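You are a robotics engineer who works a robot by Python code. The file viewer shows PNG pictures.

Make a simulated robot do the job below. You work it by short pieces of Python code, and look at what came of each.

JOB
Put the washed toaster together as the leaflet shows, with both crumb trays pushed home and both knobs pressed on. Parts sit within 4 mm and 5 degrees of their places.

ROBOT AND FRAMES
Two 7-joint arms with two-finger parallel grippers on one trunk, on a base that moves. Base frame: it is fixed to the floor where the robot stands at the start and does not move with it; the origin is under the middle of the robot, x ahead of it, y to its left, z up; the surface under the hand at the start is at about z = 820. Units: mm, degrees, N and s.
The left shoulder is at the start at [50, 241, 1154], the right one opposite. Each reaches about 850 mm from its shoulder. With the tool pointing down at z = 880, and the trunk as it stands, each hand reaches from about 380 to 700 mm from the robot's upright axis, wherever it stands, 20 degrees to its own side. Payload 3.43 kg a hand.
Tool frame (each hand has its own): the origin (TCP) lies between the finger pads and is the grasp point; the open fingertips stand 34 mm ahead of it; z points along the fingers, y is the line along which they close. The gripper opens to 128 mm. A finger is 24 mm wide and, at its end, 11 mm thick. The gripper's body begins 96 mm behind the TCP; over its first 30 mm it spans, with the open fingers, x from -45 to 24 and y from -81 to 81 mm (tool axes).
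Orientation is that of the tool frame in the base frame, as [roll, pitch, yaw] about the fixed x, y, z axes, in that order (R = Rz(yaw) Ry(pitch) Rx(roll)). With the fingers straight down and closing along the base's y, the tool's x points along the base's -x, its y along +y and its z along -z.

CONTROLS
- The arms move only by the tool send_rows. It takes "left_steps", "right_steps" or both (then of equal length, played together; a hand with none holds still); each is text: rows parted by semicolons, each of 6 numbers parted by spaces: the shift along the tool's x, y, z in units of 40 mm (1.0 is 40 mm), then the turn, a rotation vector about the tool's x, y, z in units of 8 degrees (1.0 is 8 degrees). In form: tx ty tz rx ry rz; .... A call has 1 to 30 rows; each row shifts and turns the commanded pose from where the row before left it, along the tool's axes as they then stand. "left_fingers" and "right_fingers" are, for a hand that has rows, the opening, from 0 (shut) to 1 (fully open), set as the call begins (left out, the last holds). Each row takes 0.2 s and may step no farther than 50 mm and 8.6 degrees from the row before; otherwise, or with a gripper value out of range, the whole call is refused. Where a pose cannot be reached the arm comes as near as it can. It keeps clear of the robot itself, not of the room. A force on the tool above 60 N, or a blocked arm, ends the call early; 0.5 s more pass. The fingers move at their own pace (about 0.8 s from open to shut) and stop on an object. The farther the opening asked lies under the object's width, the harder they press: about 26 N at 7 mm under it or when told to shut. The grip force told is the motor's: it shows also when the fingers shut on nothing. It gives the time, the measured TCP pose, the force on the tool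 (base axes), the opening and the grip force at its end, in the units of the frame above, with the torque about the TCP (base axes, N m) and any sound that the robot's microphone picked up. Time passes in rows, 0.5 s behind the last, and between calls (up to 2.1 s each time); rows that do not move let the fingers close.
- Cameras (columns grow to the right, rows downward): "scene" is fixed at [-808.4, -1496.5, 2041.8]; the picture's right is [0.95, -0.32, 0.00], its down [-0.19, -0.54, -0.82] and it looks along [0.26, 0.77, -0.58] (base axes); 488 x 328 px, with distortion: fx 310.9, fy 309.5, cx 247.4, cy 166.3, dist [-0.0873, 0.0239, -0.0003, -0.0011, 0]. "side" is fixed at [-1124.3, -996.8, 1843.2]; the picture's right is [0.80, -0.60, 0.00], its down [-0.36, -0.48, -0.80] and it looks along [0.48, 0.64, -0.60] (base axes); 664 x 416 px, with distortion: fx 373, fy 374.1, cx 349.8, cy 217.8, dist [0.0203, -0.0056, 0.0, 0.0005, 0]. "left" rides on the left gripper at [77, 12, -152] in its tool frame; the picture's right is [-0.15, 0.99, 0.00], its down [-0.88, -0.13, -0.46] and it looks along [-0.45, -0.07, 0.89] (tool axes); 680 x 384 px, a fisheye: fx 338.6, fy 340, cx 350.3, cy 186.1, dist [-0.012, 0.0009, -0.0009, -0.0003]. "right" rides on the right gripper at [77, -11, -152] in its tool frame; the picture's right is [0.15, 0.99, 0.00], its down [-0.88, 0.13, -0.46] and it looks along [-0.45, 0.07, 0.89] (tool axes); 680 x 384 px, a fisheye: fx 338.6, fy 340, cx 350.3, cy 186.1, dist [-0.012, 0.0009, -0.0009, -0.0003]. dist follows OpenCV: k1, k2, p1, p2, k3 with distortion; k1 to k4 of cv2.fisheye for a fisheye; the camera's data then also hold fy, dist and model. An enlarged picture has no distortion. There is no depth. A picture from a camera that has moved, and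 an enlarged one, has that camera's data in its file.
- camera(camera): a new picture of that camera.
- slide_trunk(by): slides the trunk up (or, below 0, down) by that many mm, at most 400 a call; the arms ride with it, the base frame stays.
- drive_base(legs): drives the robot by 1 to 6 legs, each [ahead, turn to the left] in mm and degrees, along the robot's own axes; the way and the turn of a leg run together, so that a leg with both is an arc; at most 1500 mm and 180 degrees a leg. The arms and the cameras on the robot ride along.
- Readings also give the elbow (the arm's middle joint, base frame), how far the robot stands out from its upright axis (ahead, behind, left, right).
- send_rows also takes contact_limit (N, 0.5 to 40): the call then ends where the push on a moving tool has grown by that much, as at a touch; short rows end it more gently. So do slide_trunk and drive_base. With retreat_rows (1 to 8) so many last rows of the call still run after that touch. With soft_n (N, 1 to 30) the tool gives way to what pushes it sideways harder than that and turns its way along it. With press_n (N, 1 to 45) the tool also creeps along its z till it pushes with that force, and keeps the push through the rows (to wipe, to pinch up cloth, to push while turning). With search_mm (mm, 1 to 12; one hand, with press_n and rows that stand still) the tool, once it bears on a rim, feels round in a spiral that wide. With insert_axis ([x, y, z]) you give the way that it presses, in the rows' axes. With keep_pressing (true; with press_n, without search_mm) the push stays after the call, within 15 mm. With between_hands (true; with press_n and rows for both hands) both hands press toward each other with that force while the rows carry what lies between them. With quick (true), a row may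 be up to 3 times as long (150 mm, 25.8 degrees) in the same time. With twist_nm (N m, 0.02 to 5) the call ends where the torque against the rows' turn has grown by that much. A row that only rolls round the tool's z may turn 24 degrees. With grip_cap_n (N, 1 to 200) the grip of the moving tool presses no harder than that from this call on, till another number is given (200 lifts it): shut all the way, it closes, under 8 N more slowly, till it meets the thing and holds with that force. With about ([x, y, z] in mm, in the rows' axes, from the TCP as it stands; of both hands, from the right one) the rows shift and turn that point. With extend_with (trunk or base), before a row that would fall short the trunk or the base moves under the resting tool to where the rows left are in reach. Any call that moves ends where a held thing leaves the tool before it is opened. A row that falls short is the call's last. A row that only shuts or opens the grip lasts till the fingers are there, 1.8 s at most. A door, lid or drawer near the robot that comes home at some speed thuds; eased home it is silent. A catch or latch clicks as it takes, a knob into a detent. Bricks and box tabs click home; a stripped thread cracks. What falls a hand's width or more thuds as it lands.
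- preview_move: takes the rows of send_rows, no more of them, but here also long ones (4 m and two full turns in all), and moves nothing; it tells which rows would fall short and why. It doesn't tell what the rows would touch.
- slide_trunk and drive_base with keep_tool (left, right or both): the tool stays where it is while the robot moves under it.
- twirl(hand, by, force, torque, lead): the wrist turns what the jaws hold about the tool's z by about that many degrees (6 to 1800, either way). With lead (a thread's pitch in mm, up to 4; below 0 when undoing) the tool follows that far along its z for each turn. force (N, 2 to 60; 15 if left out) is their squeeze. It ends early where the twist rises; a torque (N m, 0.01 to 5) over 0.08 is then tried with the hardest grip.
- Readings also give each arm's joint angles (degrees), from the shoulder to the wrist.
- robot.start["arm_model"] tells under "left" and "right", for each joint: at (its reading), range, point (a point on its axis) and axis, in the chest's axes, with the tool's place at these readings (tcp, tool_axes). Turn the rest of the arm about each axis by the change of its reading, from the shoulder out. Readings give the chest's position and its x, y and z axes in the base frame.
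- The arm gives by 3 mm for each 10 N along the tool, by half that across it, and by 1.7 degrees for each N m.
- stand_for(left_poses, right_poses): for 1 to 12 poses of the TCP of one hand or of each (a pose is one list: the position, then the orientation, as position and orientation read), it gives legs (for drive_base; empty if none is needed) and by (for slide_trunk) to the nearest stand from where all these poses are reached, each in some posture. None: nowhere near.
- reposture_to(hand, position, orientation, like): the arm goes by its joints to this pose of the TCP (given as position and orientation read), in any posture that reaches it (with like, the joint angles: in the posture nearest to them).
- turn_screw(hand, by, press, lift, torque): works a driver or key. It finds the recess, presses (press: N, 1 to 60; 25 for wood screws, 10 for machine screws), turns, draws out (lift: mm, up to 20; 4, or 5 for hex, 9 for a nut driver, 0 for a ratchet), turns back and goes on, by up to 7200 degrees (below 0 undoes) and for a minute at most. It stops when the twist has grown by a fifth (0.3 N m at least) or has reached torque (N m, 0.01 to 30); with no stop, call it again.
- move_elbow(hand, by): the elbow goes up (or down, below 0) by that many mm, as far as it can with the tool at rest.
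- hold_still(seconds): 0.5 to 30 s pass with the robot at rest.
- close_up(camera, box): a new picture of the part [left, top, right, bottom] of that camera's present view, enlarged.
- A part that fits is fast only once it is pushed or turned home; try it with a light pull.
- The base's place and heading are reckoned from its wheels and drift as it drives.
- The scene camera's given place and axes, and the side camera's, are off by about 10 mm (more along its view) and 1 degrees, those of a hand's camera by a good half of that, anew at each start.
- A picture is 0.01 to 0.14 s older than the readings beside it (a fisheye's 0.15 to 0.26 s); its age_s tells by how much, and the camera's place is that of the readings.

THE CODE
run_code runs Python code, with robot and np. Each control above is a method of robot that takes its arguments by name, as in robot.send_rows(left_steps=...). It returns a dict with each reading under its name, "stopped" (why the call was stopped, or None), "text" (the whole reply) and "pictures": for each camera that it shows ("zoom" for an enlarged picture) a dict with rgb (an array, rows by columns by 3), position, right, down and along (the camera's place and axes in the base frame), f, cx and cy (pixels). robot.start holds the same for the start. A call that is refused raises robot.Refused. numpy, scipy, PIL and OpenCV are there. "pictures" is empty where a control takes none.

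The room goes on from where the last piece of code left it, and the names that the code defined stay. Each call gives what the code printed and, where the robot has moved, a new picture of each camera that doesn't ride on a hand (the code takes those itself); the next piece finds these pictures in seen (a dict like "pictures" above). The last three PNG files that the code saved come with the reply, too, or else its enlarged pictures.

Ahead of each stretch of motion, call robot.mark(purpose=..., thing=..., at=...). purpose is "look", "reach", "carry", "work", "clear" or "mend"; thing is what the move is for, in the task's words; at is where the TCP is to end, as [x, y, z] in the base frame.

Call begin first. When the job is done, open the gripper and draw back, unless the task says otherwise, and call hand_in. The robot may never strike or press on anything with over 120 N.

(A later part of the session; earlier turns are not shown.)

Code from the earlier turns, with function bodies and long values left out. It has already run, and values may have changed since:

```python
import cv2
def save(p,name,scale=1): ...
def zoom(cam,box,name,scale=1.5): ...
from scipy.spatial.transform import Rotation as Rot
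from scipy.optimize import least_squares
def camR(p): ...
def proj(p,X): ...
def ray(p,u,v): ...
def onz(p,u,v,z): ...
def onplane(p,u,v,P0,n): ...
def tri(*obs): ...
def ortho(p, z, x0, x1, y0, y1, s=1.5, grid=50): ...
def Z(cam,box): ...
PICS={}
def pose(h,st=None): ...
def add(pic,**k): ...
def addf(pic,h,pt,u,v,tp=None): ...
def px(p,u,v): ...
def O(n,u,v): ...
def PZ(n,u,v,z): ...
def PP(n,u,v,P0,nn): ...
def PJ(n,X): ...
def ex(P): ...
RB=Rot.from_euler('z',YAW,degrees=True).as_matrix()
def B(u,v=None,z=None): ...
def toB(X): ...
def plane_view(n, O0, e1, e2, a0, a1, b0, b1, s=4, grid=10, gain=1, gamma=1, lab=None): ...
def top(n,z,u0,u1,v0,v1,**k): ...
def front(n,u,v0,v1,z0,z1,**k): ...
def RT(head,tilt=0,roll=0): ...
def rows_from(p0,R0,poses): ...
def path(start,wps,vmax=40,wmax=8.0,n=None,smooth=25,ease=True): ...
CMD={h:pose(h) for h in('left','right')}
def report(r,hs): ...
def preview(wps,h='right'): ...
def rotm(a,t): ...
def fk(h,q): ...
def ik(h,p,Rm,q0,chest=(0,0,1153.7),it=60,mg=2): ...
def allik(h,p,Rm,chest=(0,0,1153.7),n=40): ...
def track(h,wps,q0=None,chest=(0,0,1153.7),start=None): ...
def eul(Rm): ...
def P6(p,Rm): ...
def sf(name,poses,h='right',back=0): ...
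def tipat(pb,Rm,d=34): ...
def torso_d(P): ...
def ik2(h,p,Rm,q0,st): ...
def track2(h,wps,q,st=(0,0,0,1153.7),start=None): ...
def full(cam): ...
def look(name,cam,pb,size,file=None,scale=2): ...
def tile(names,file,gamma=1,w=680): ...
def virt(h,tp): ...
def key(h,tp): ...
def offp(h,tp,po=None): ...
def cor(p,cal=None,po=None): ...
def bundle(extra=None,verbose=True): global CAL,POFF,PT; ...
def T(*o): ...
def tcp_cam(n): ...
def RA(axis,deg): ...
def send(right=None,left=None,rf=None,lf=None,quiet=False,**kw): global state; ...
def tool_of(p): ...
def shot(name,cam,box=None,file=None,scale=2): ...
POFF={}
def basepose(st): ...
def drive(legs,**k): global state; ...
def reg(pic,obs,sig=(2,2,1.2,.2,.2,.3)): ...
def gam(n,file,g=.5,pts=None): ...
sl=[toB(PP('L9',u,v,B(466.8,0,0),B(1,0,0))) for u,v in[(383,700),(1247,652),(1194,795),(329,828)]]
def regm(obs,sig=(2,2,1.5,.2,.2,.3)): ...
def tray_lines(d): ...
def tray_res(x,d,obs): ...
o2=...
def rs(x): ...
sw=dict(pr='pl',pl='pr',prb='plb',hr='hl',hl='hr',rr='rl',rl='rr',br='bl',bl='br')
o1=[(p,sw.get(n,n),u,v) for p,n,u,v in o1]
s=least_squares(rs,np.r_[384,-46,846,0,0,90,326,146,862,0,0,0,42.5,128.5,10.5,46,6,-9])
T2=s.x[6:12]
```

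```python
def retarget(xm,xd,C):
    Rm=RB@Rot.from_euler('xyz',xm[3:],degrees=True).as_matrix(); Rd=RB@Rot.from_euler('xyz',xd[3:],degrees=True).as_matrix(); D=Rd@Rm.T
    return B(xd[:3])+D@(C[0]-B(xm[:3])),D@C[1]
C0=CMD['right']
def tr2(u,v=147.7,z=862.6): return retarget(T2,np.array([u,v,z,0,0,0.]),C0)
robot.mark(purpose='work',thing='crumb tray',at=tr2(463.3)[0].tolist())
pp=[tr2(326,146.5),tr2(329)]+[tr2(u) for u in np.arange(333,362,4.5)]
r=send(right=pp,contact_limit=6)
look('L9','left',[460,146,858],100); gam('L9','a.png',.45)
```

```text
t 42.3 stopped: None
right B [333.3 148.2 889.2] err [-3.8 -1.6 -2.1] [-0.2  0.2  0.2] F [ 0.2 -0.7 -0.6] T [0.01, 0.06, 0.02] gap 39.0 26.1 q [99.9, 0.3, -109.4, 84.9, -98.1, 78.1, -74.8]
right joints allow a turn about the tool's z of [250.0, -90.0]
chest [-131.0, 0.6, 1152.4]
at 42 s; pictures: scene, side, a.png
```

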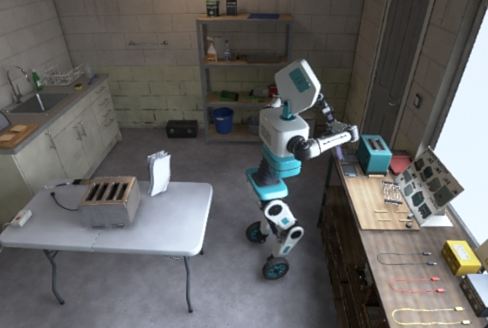

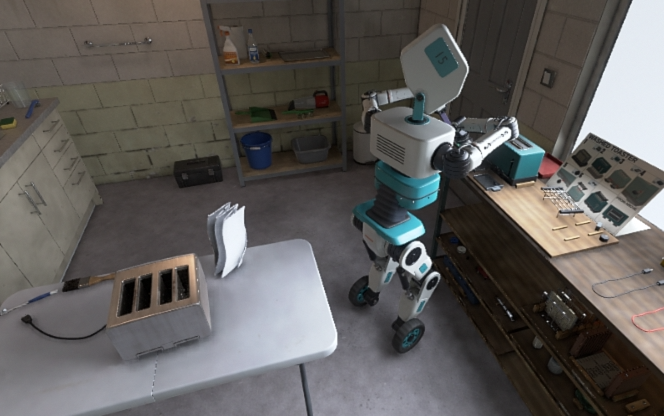

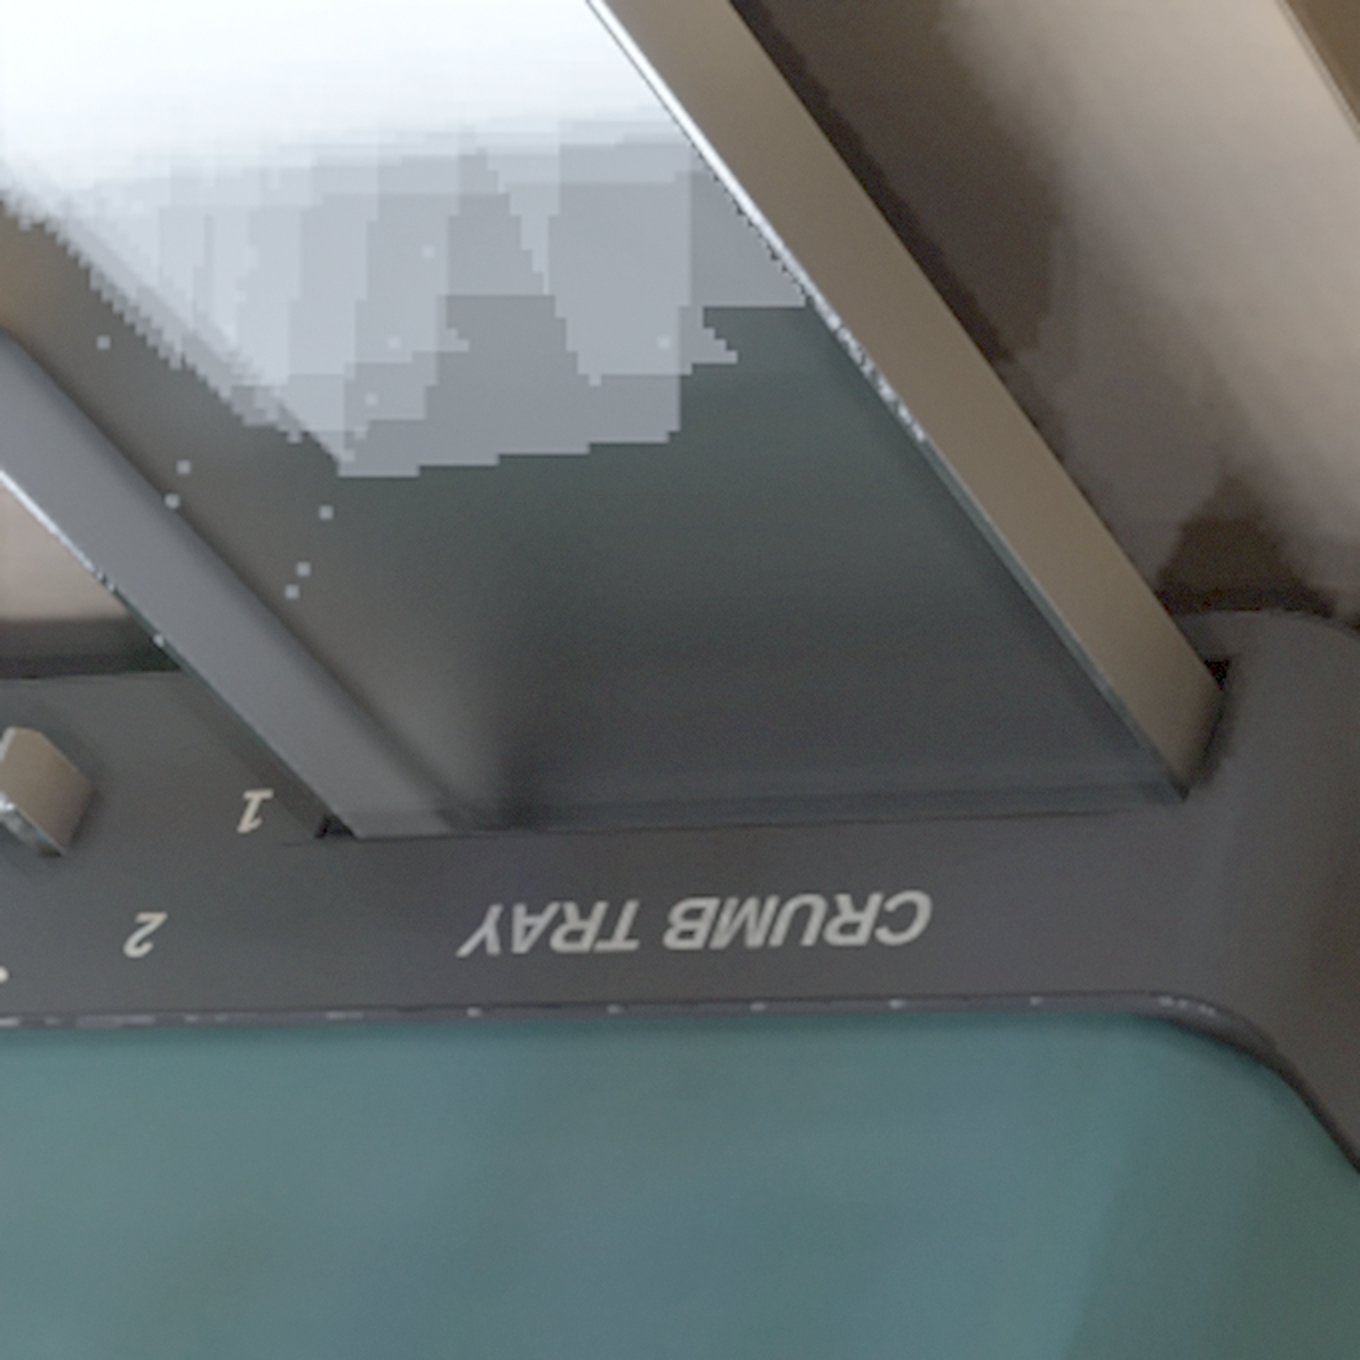

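```python
pp=[tr2(u,147.4,862.0) for u in np.arange(365,466,5)]
r=send(right=pp,contact_limit=8)
print(toB(CMD['right'][0]-tr2(463.3,147.4,862)[0]))
look('L9','left',[460,146,858],100); gam('L9','a.png',.45); shot('R14','right',[240,100,480,300]); gam('R14','b.png',.5)
```

```text
t 47.0 stopped: None
right B [438.2 148.2 888.9] err [-3.8 -1.3 -1.8] [-0.2  0.3  0.1] F [-3.7 -1.4  0.2] T [-0.06, 0.15, -0.09] gap 39.0 26.4 q [96.2, 0.6, -109.5, 64.2, -96.7, 74.5, -94.7]
right joints allow a turn about the tool's z of [270.0, -70.0]
chest [-131.3, 0.6, 1152.4]
[1.7 0.  0. ]
at 47 s; pictures: scene, side, a.png, b.png
```

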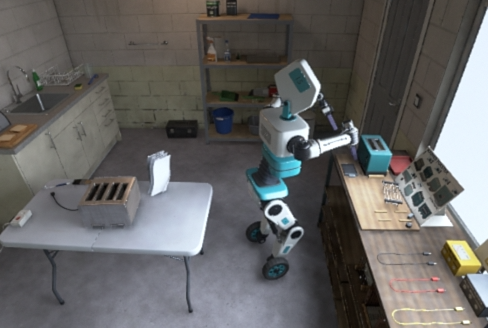

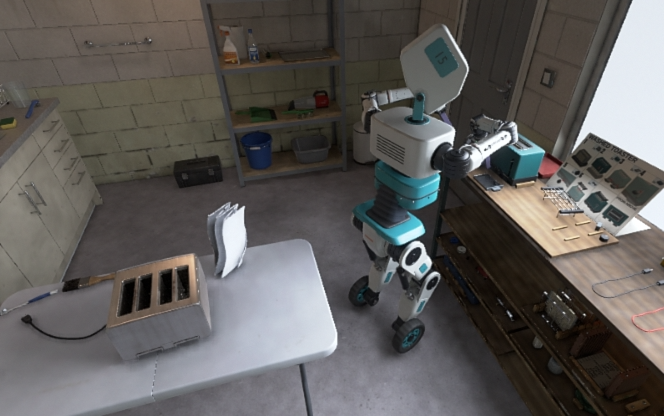

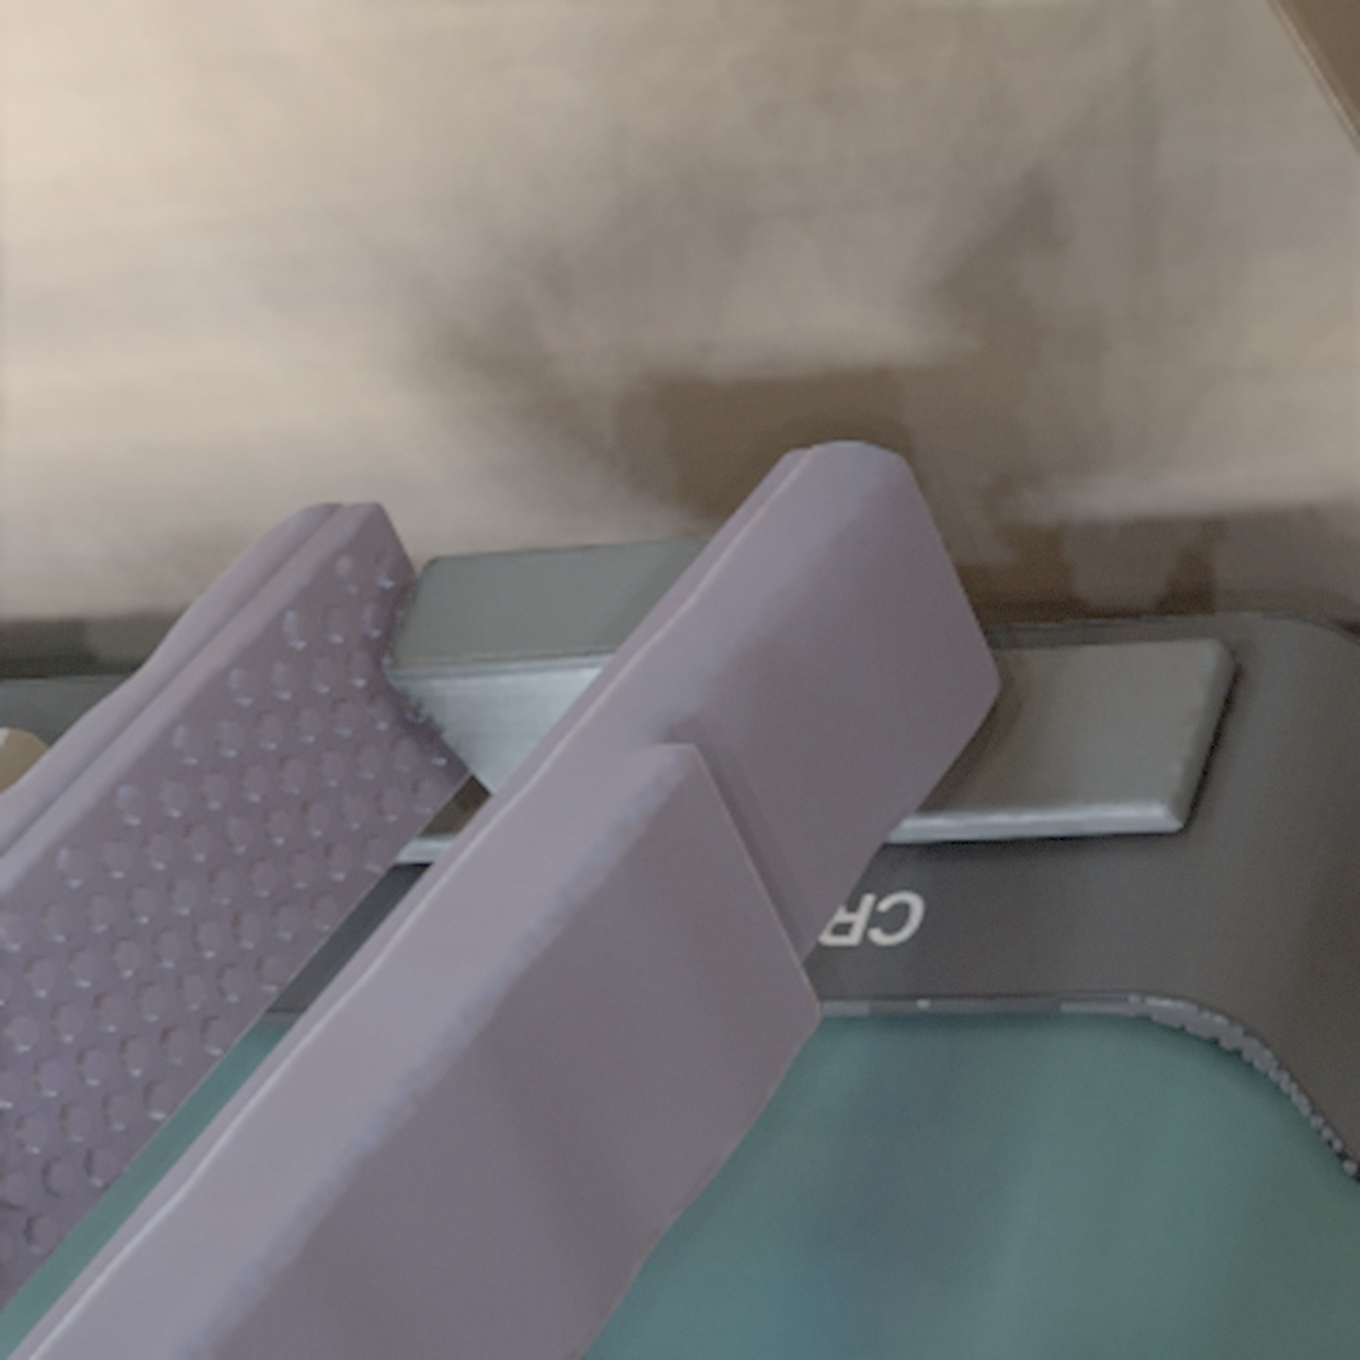

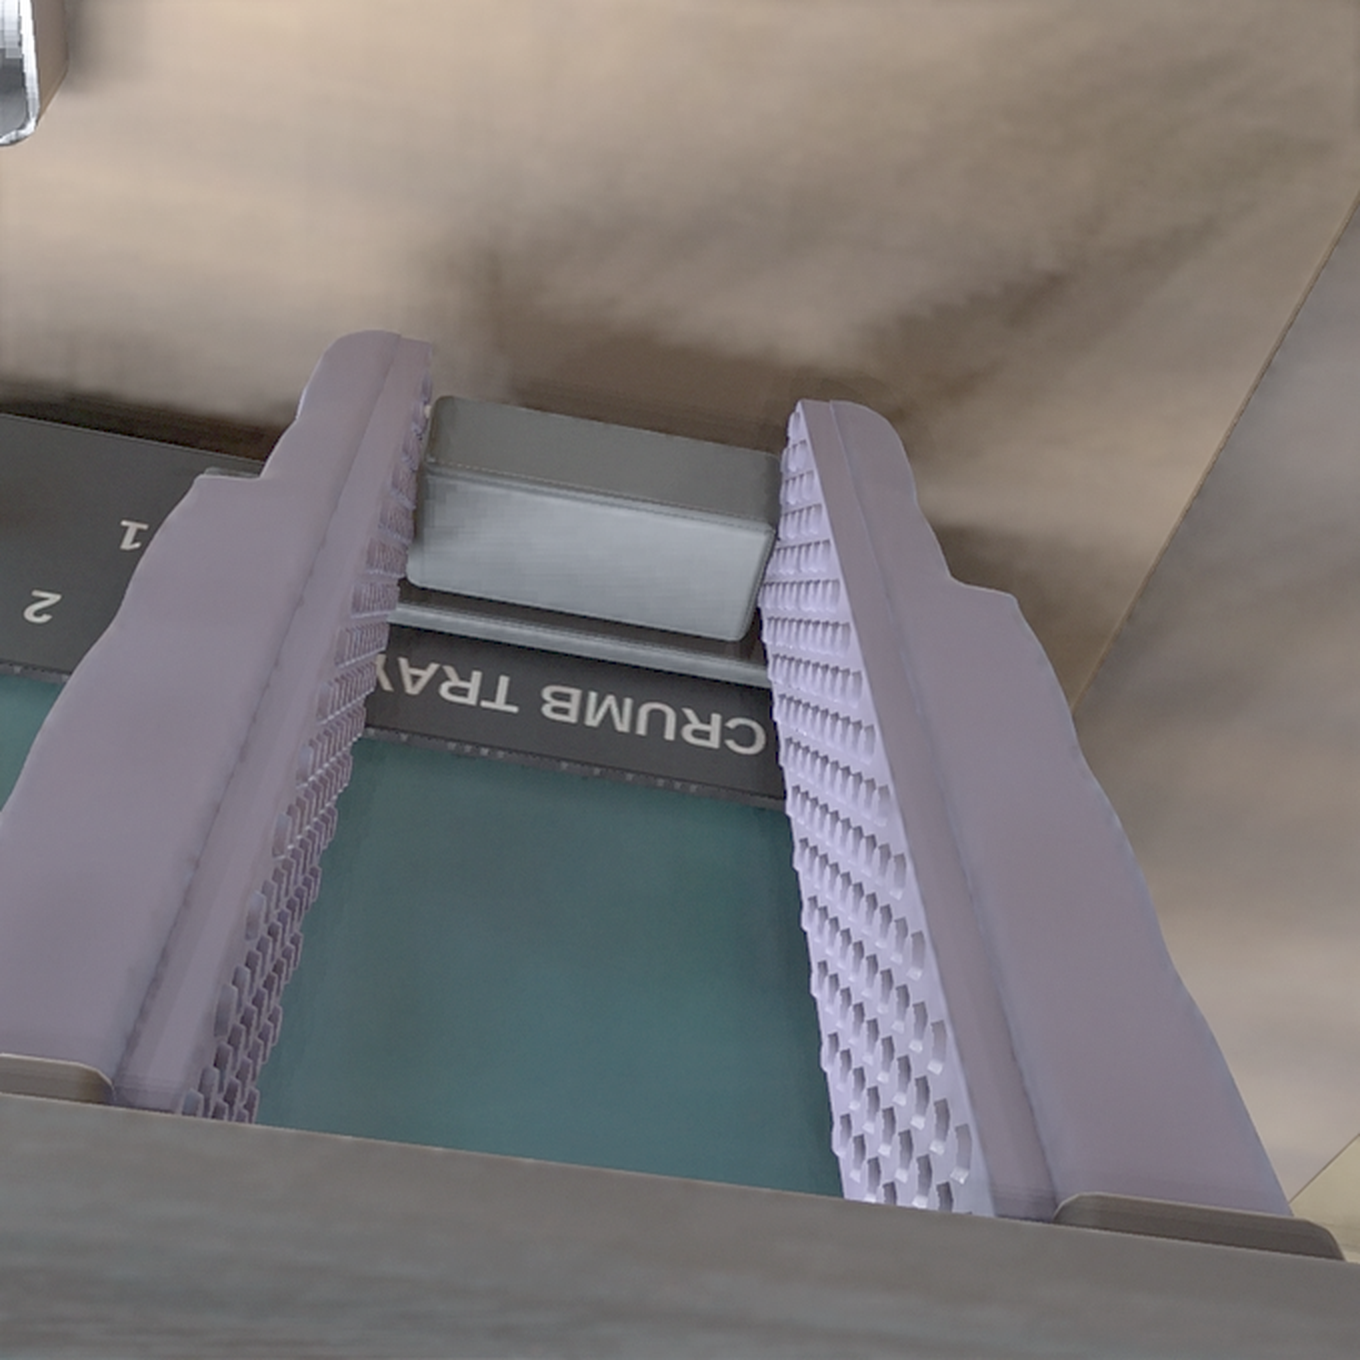

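```python
BIAS=B(-3.6,-1.3,-1.9)
pp=[tr2(u,147.2,862.0) for u in np.arange(466,472.1,1)]
r=send(right=pp,contact_limit=14)
print(toB(CMD['right'][0]-tr2(463.3,147.4,862)[0])); print([l for l in r['text'].split('\n') if 'sound' in l or 'click' in l or 'heard' in l])
look('L9','left',[460,146,858],100); gam('L9','a.png',.45)
```

```text
t 48.6 stopped: None
right B [439.5 148.2 887.5] err [-9.5 -1.1 -3.2] [-0.3  0.6 -0.2] F [-11.2  -2.7   0.7] T [-0.03, 0.14, -0.26] gap 39.0 26.1 q [95.9, 0.2, -109.4, 62.9, -96.2, 74.7, -95.5]
right joints allow a turn about the tool's z of [270.0, -70.0]
chest [-134.4, 0.5, 1153.3]
[ 8.7 -0.2  0. ]
[]
at 49 s; pictures: scene, side, a.png
```

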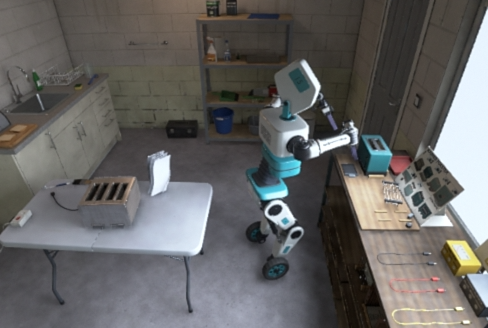

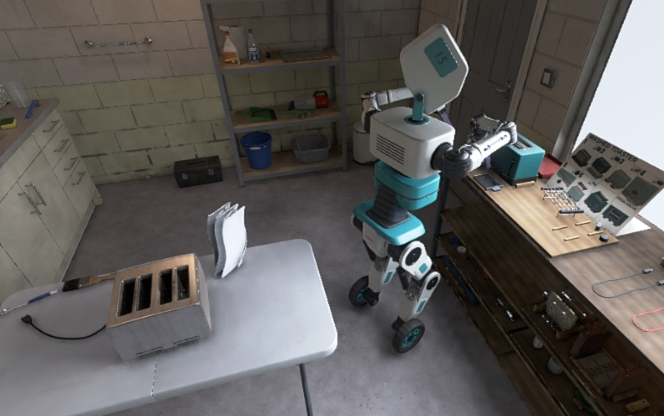

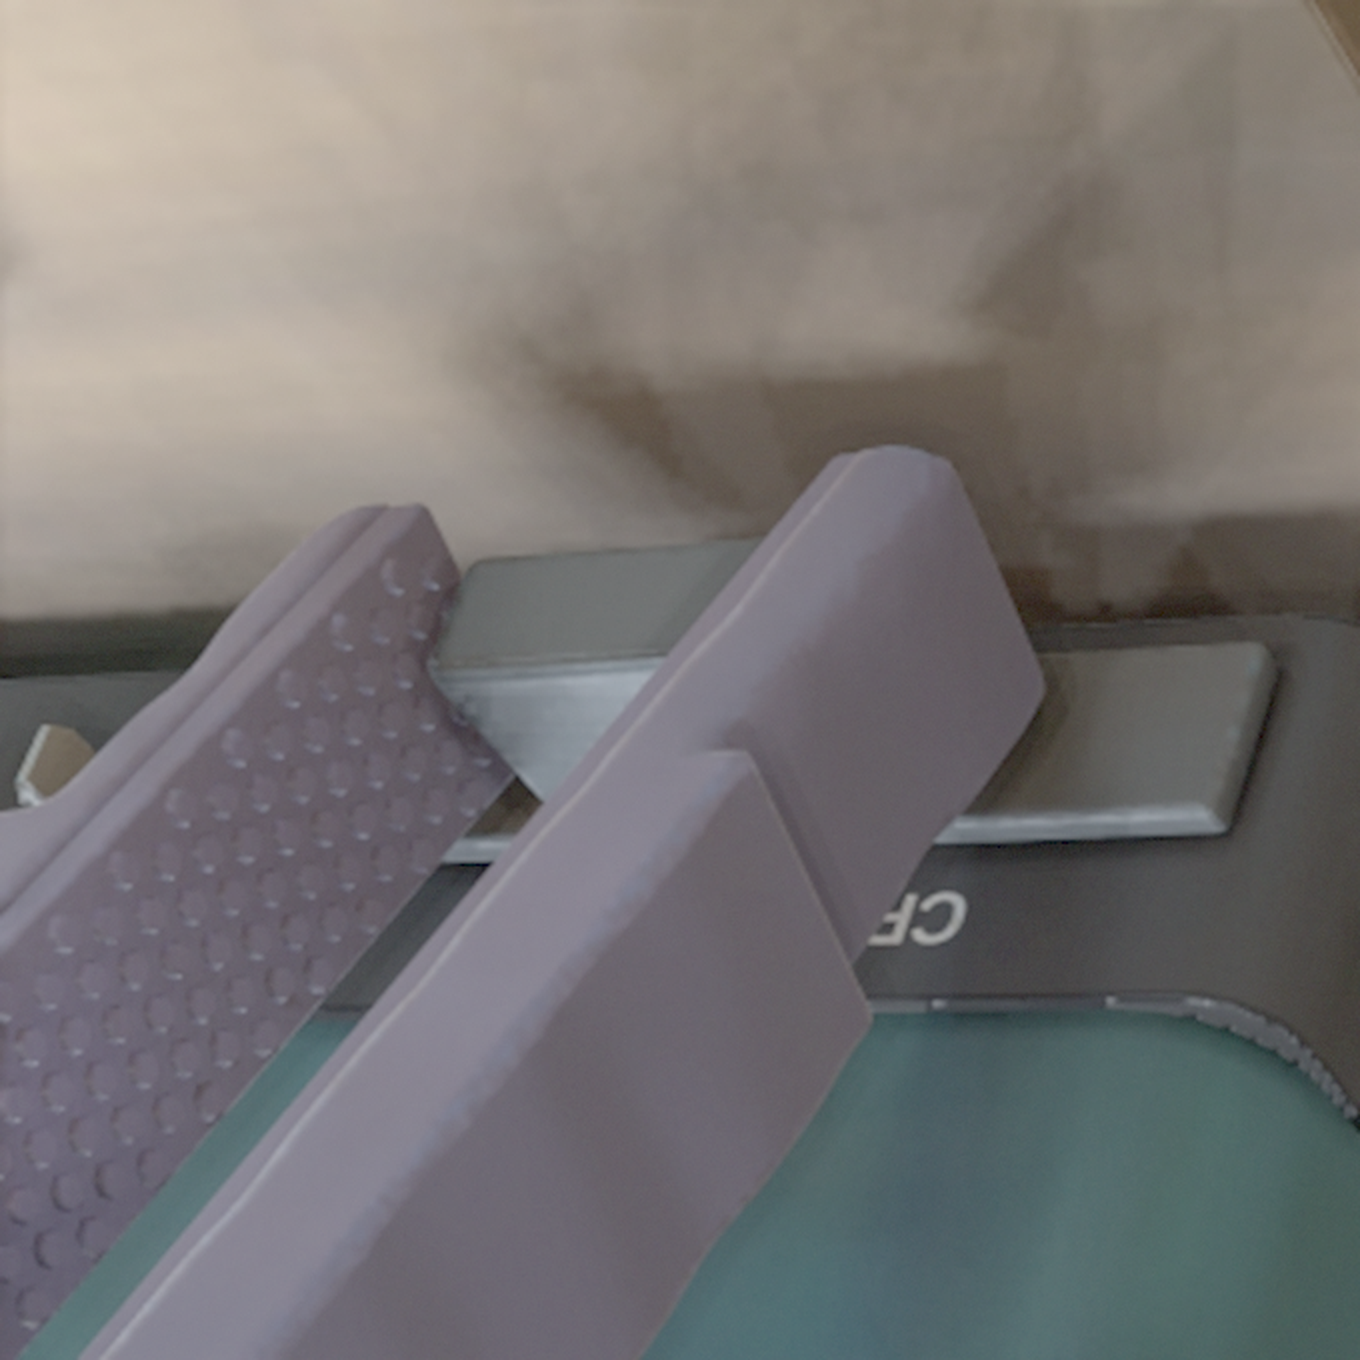

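```python
look('S8','side',[500,20,920],280)
def flow(n1,n2,boxes):
    a=cv2.cvtColor(PICS[n1]['rgb'],cv2.COLOR_RGB2GRAY).astype(np.float32); b=cv2.cvtColor(PICS[n2]['rgb'],cv2.COLOR_RGB2GRAY).astype(np.float32)
    for x0,y0,x1,y1 in boxes:
        m=cv2.matchTemplate(b,a[y0:y1,x0:x1],cv2.TM_CCOEFF_NORMED); y,x=np.unravel_index(m.argmax(),m.shape)
        fx=(m[y,x-1]-m[y,x+1])/(2*(m[y,x-1]-2*m[y,x]+m[y,x+1])); fy=(m[y-1,x]-m[y+1,x])/(2*(m[y-1,x]-2*m[y,x]+m[y+1,x]))
        print('shift px %.2f %.2f'%(x+fx-x0,y+fy-y0),'score %.2f'%m.max())
flow('S4','S8',[(215,305,300,385),(310,110,380,180),(420,50,500,110)]); print('px/mm',PICS['S8']['f']/np.linalg.norm(PICS['S8']['position']-B(470,0,900)))
gam('S8','a.png',.6)
```

```text
shift px 0.89 -0.65 score 0.97
shift px 0.78 -0.65 score 0.89
shift px 1.04 1.73 score 1.00
px/mm 2.419898496098401
at 49 s; pictures: a.png
```

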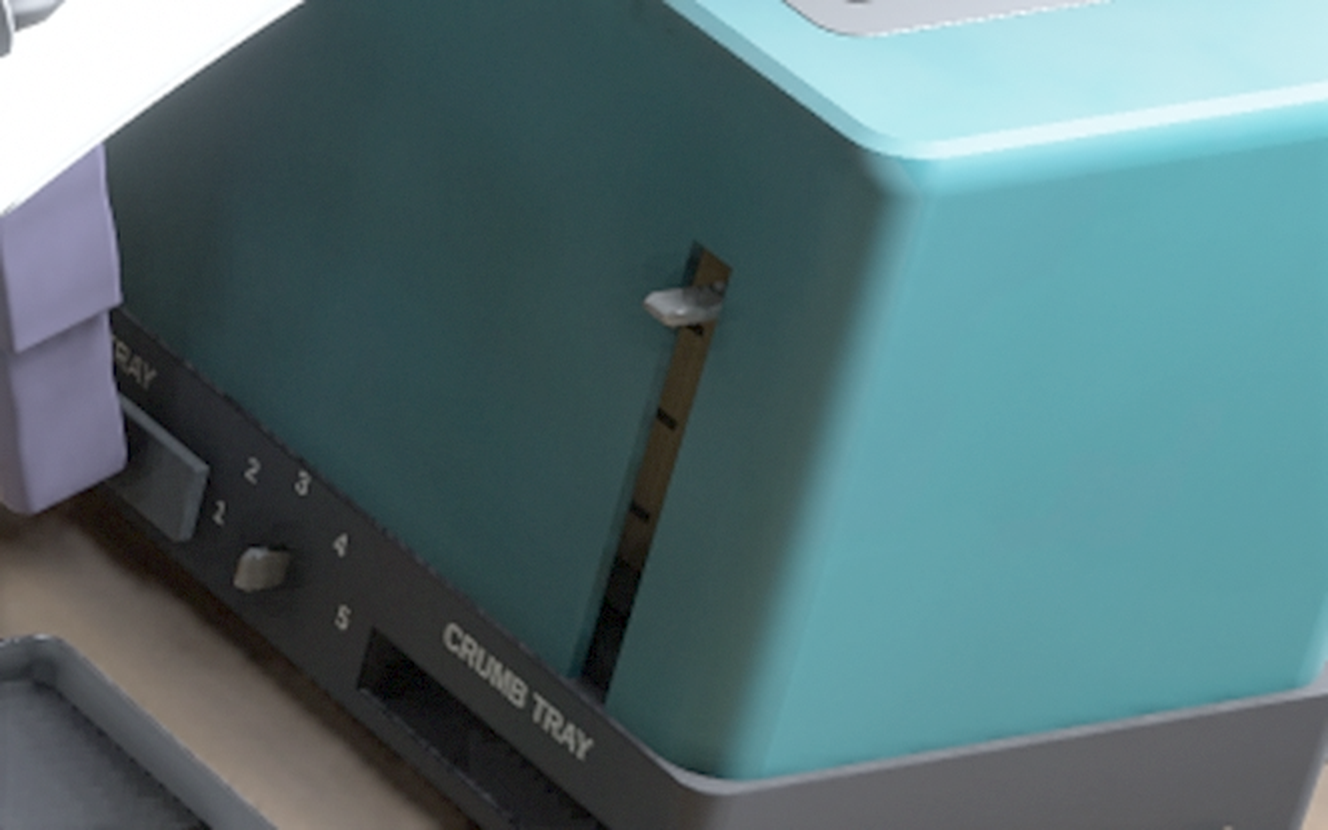

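```python
def heard(r):
    base=set(robot.start)|{'left_mean force','right_mean force'}
    print('   extra:',[l for l in r['text'].split('\n') if l.split(':')[0] not in base and 'joints allow' not in l and 'at ' !=l[:3]])
ax=(CMD['right'][1].T@B(1,0,0)).tolist()
r=send(right=[CMD['right']]*6,press_n=20,insert_axis=ax); heard(r)
look('L9','left',[460,146,858],100); gam('L9','a.png',.45)
```

```text
t 50.0 stopped: None
right B [440.6 147.6 888.4] err [-3.6 -1.3 -1.9] [-0.5  1.1 -0.2] F [-19.2  -5.3   2.1] T [-0.09, 0.33, -0.4] gap 39.0 25.9 q [95.6, -0.2, -109.1, 61.5, -95.5, 75.0, -96.6]
left_mean force [-0.02, -0.01, 0.0]
right_mean force [-18.92, 1.83, 1.75]
right joints allow a turn about the tool's z of [270.0, -70.0]
chest [-133.3, -0.6, 1153.1]
   extra: []
at 50 s; pictures: scene, side, a.png
```

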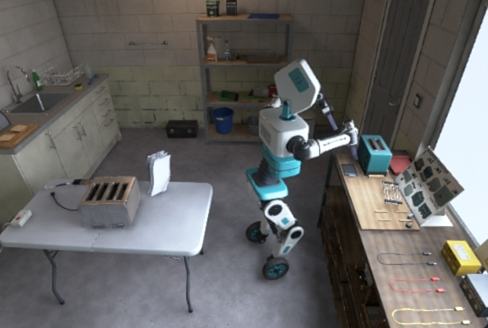

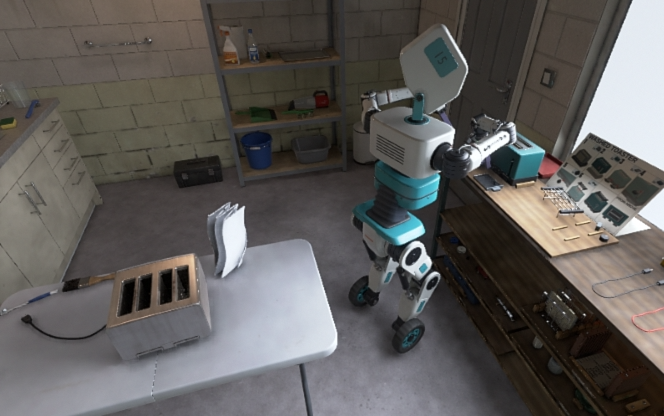

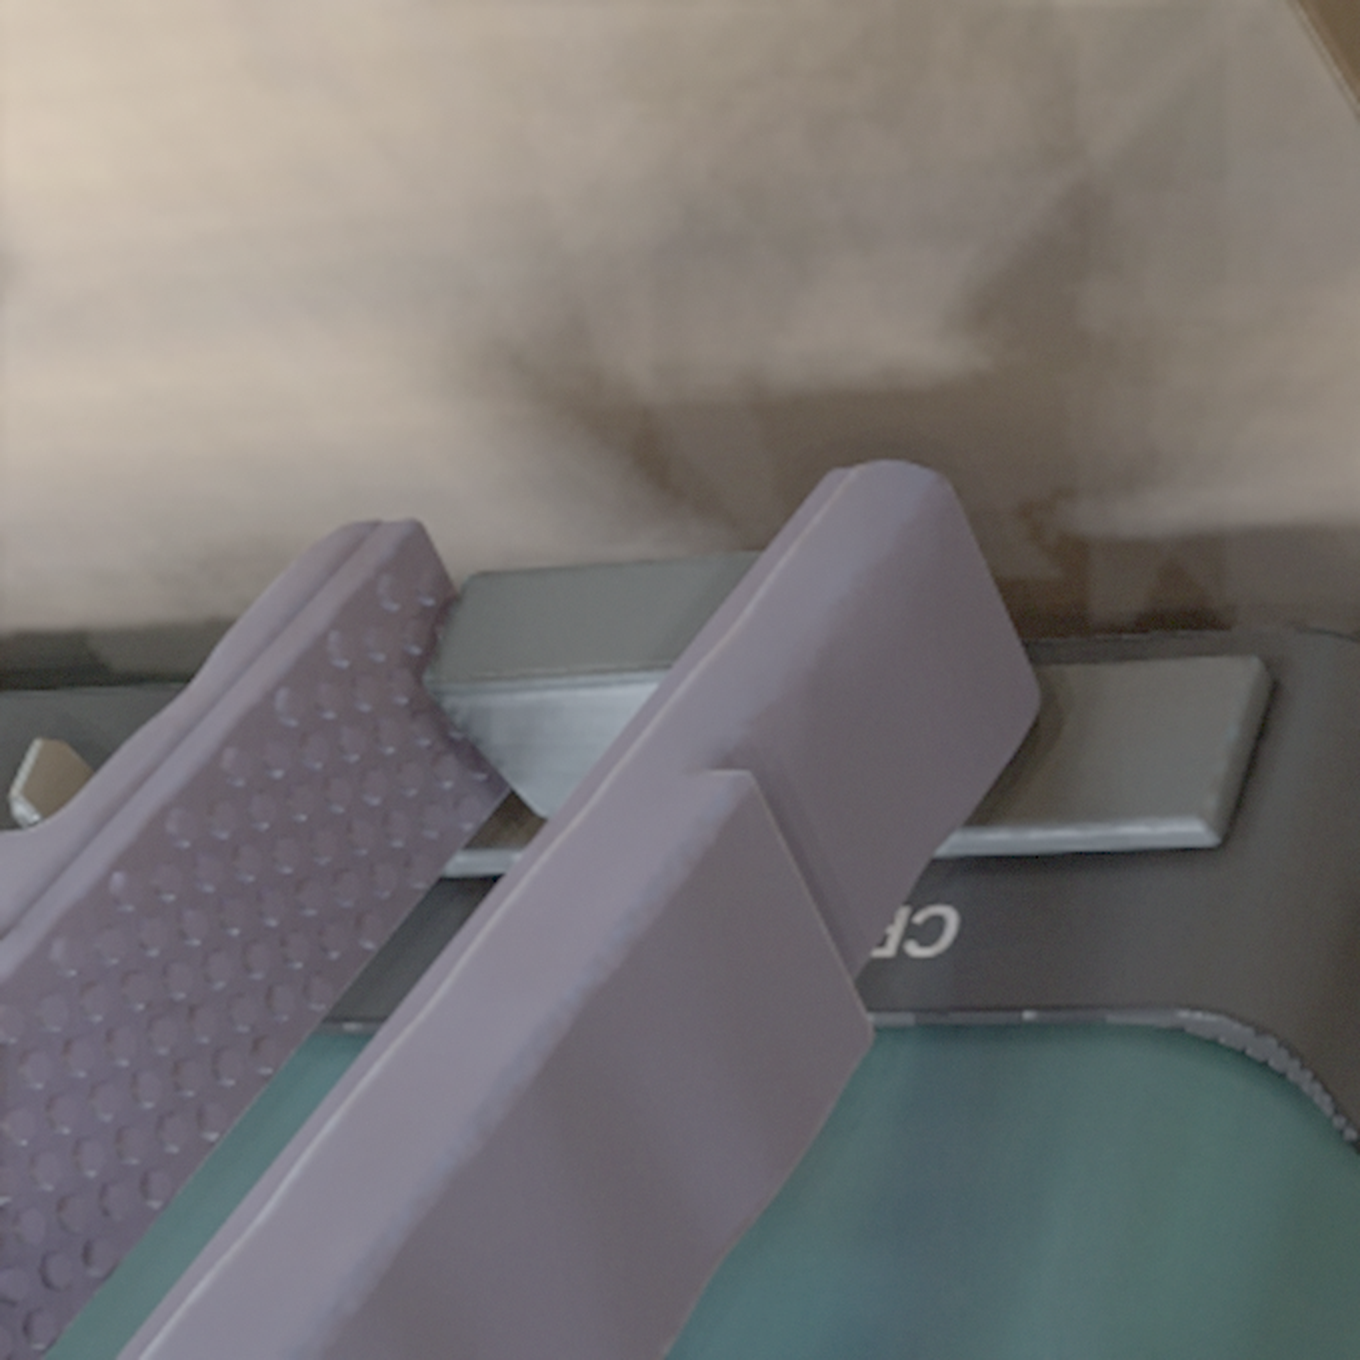

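```python
state=robot.hold_still(seconds=0.5); report(state,['right'])
```

```text
t 50.5 stopped: None
right B [440.6 147.8 888.3] err [-3.5 -1.2 -2. ] [-0.5  1.1 -0.2] F [-18.8  -5.5   1.1] T [-0.12, 0.38, -0.42] gap 39.0 26.1 q [95.6, -0.2, -109.1, 61.5, -95.5, 75.0, -96.6]
left_mean force [0.13, -0.01, 0.15]
right_mean force [-19.77, 2.21, 1.74]
chest [-133.3, -0.6, 1153.1]
at 51 s; pictures: scene, side
```

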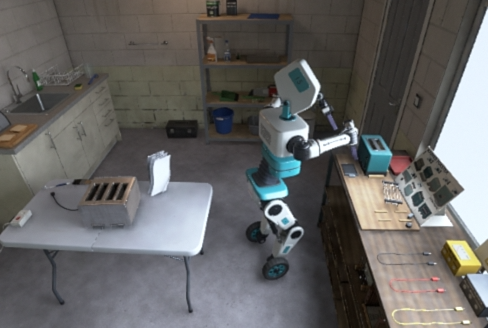

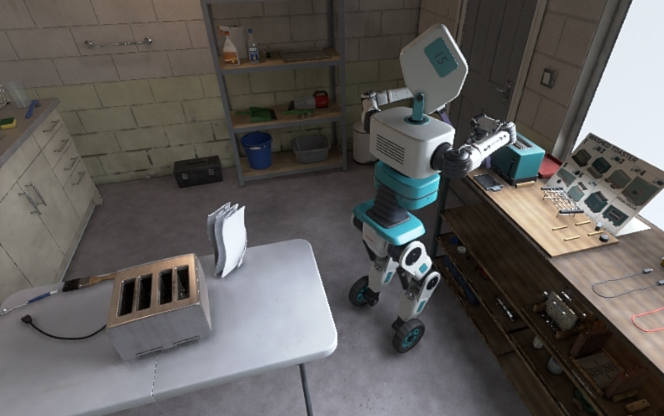

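```python
c=CMD['right']; pp=[(c[0]-B(d,0,0),c[1]) for d in (3,6,9,11,12,12,12)]
r=send(right=pp); heard(r)
look('L9','left',[460,146,858],100); gam('L9','a.png',.45)
```

```text
t 52.0 stopped: None
right B [438.3 147.9 888.1] err [ 6.2 -1.1 -2.2] [-0.3  0.3  0.1] F [ 0.2  0.1 -0.2] T [-0.02, 0.06, -0.1] gap 39.0 25.9 q [95.9, 0.4, -109.5, 63.9, -96.9, 74.4, -94.7]
left_mean force [0.06, 0.01, 0.37]
right_mean force [-0.66, -0.35, -0.74]
right joints allow a turn about the tool's z of [270.0, -70.0]
chest [-131.7, 0.9, 1154.8]
   extra: []
at 52 s; pictures: scene, side, a.png
```

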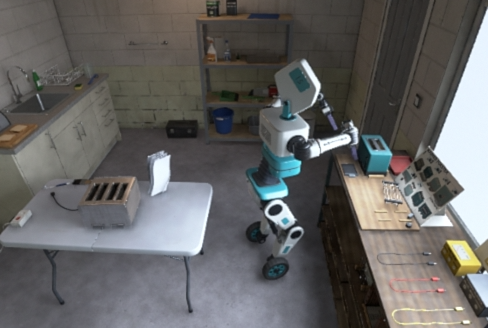

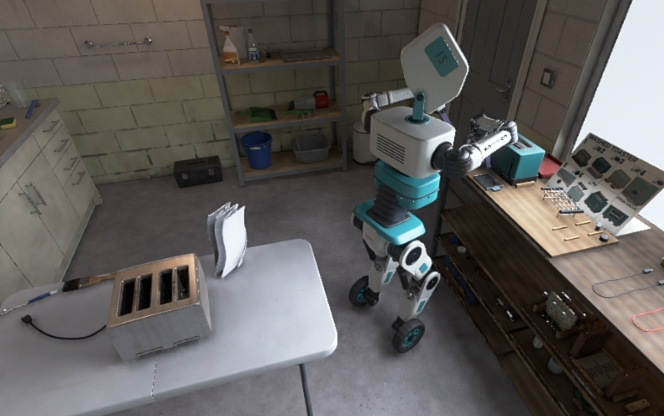

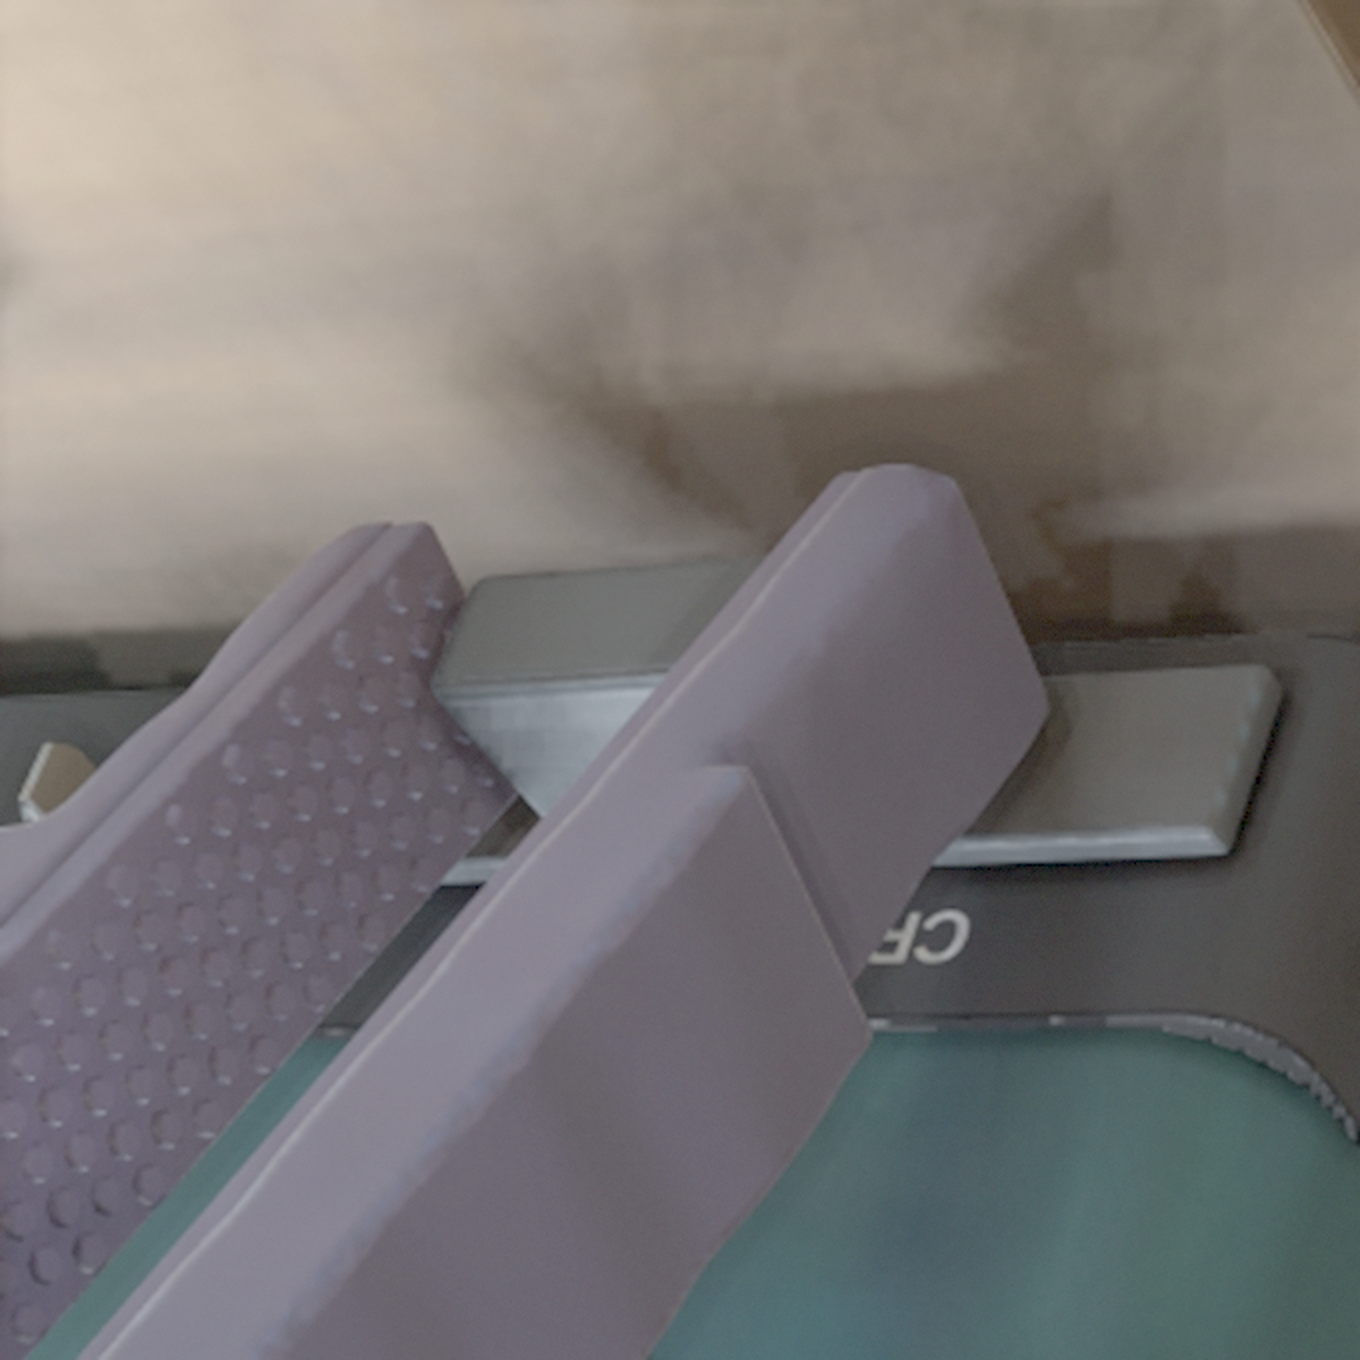

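```python
CMD['right']=(pose('right')[0]-BIAS,CMD['right'][1]); c=CMD['right']
pp=[(c[0]-B(d,0,0),c[1]) for d in (1.3,2.5,2.5,2.5,2.5)]
r=send(right=pp); heard(r)
look('L9','left',[460,146,858],100); gam('L9','a.png',.45)
```

```text
t 53.1 stopped: None
right B [436.8 147.8 888.4] err [-2.7 -1.4 -1.6] [-0.2  0.1  0.1] F [-0.  -0.5  0. ] T [-0.01, 0.05, -0.02] gap 39.0 26.7 q [96.1, 0.6, -109.6, 64.7, -97.1, 74.4, -94.1]
left_mean force [0.11, 0.33, -0.2]
right_mean force [0.01, -0.13, -0.44]
right joints allow a turn about the tool's z of [270.0, -70.0]
chest [-131.7, 0.9, 1154.8]
   extra: []
at 53 s; pictures: scene, side, a.png
```

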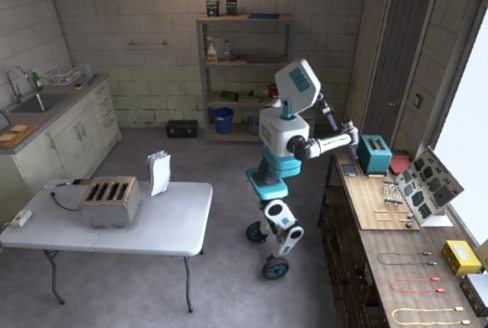

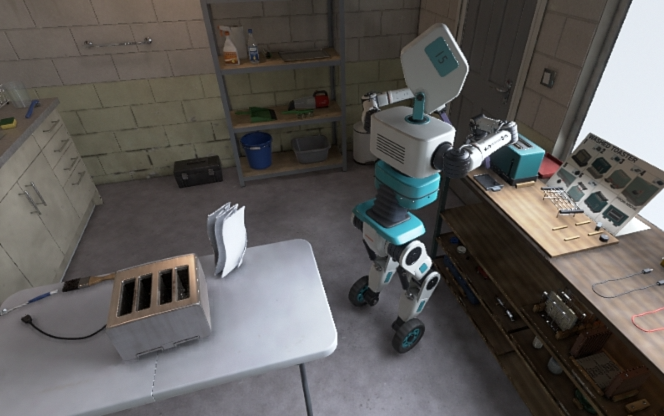

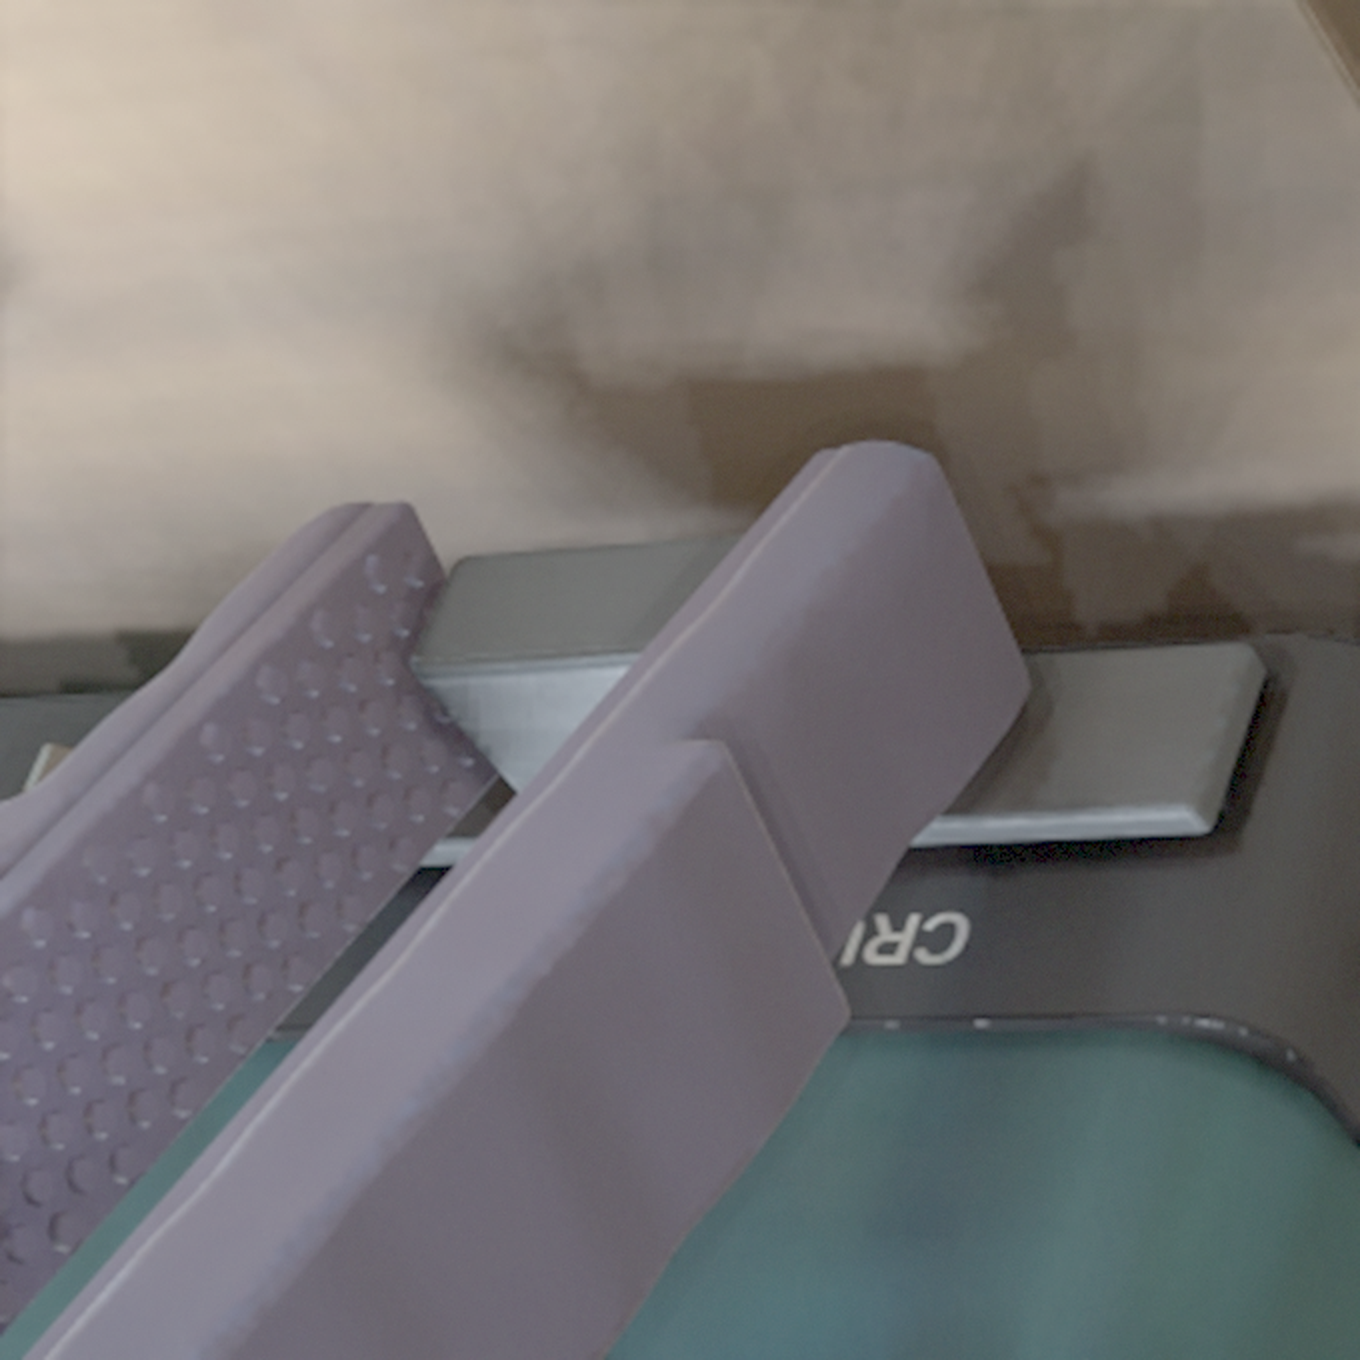

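```python
c=CMD['right']; pp=[(c[0]+B(d,-.2,-1.3),c[1]) for d in (1,3,5,7,9,9,9)]
r=send(right=pp); heard(r)
look('L9','left',[460,146,858],100); gam('L9','a.png',.45)
```

```text
t 54.6 stopped: None
right B [439.5 148.2 887.6] err [-8.9 -0.8 -1.1] [-0.2  0.9 -0.3] F [-9.9 -3.2  0.6] T [0.01, 0.3, -0.32] gap 39.0 26.0 q [95.5, 0.1, -109.3, 62.4, -96.1, 74.6, -95.7]
left_mean force [0.03, -0.07, 0.0]
right_mean force [-9.82, 1.24, 1.34]
right joints allow a turn about the tool's z of [270.0, -70.0]
chest [-133.2, -0.7, 1155.0]
   extra: []
at 55 s; pictures: scene, side, a.png
```

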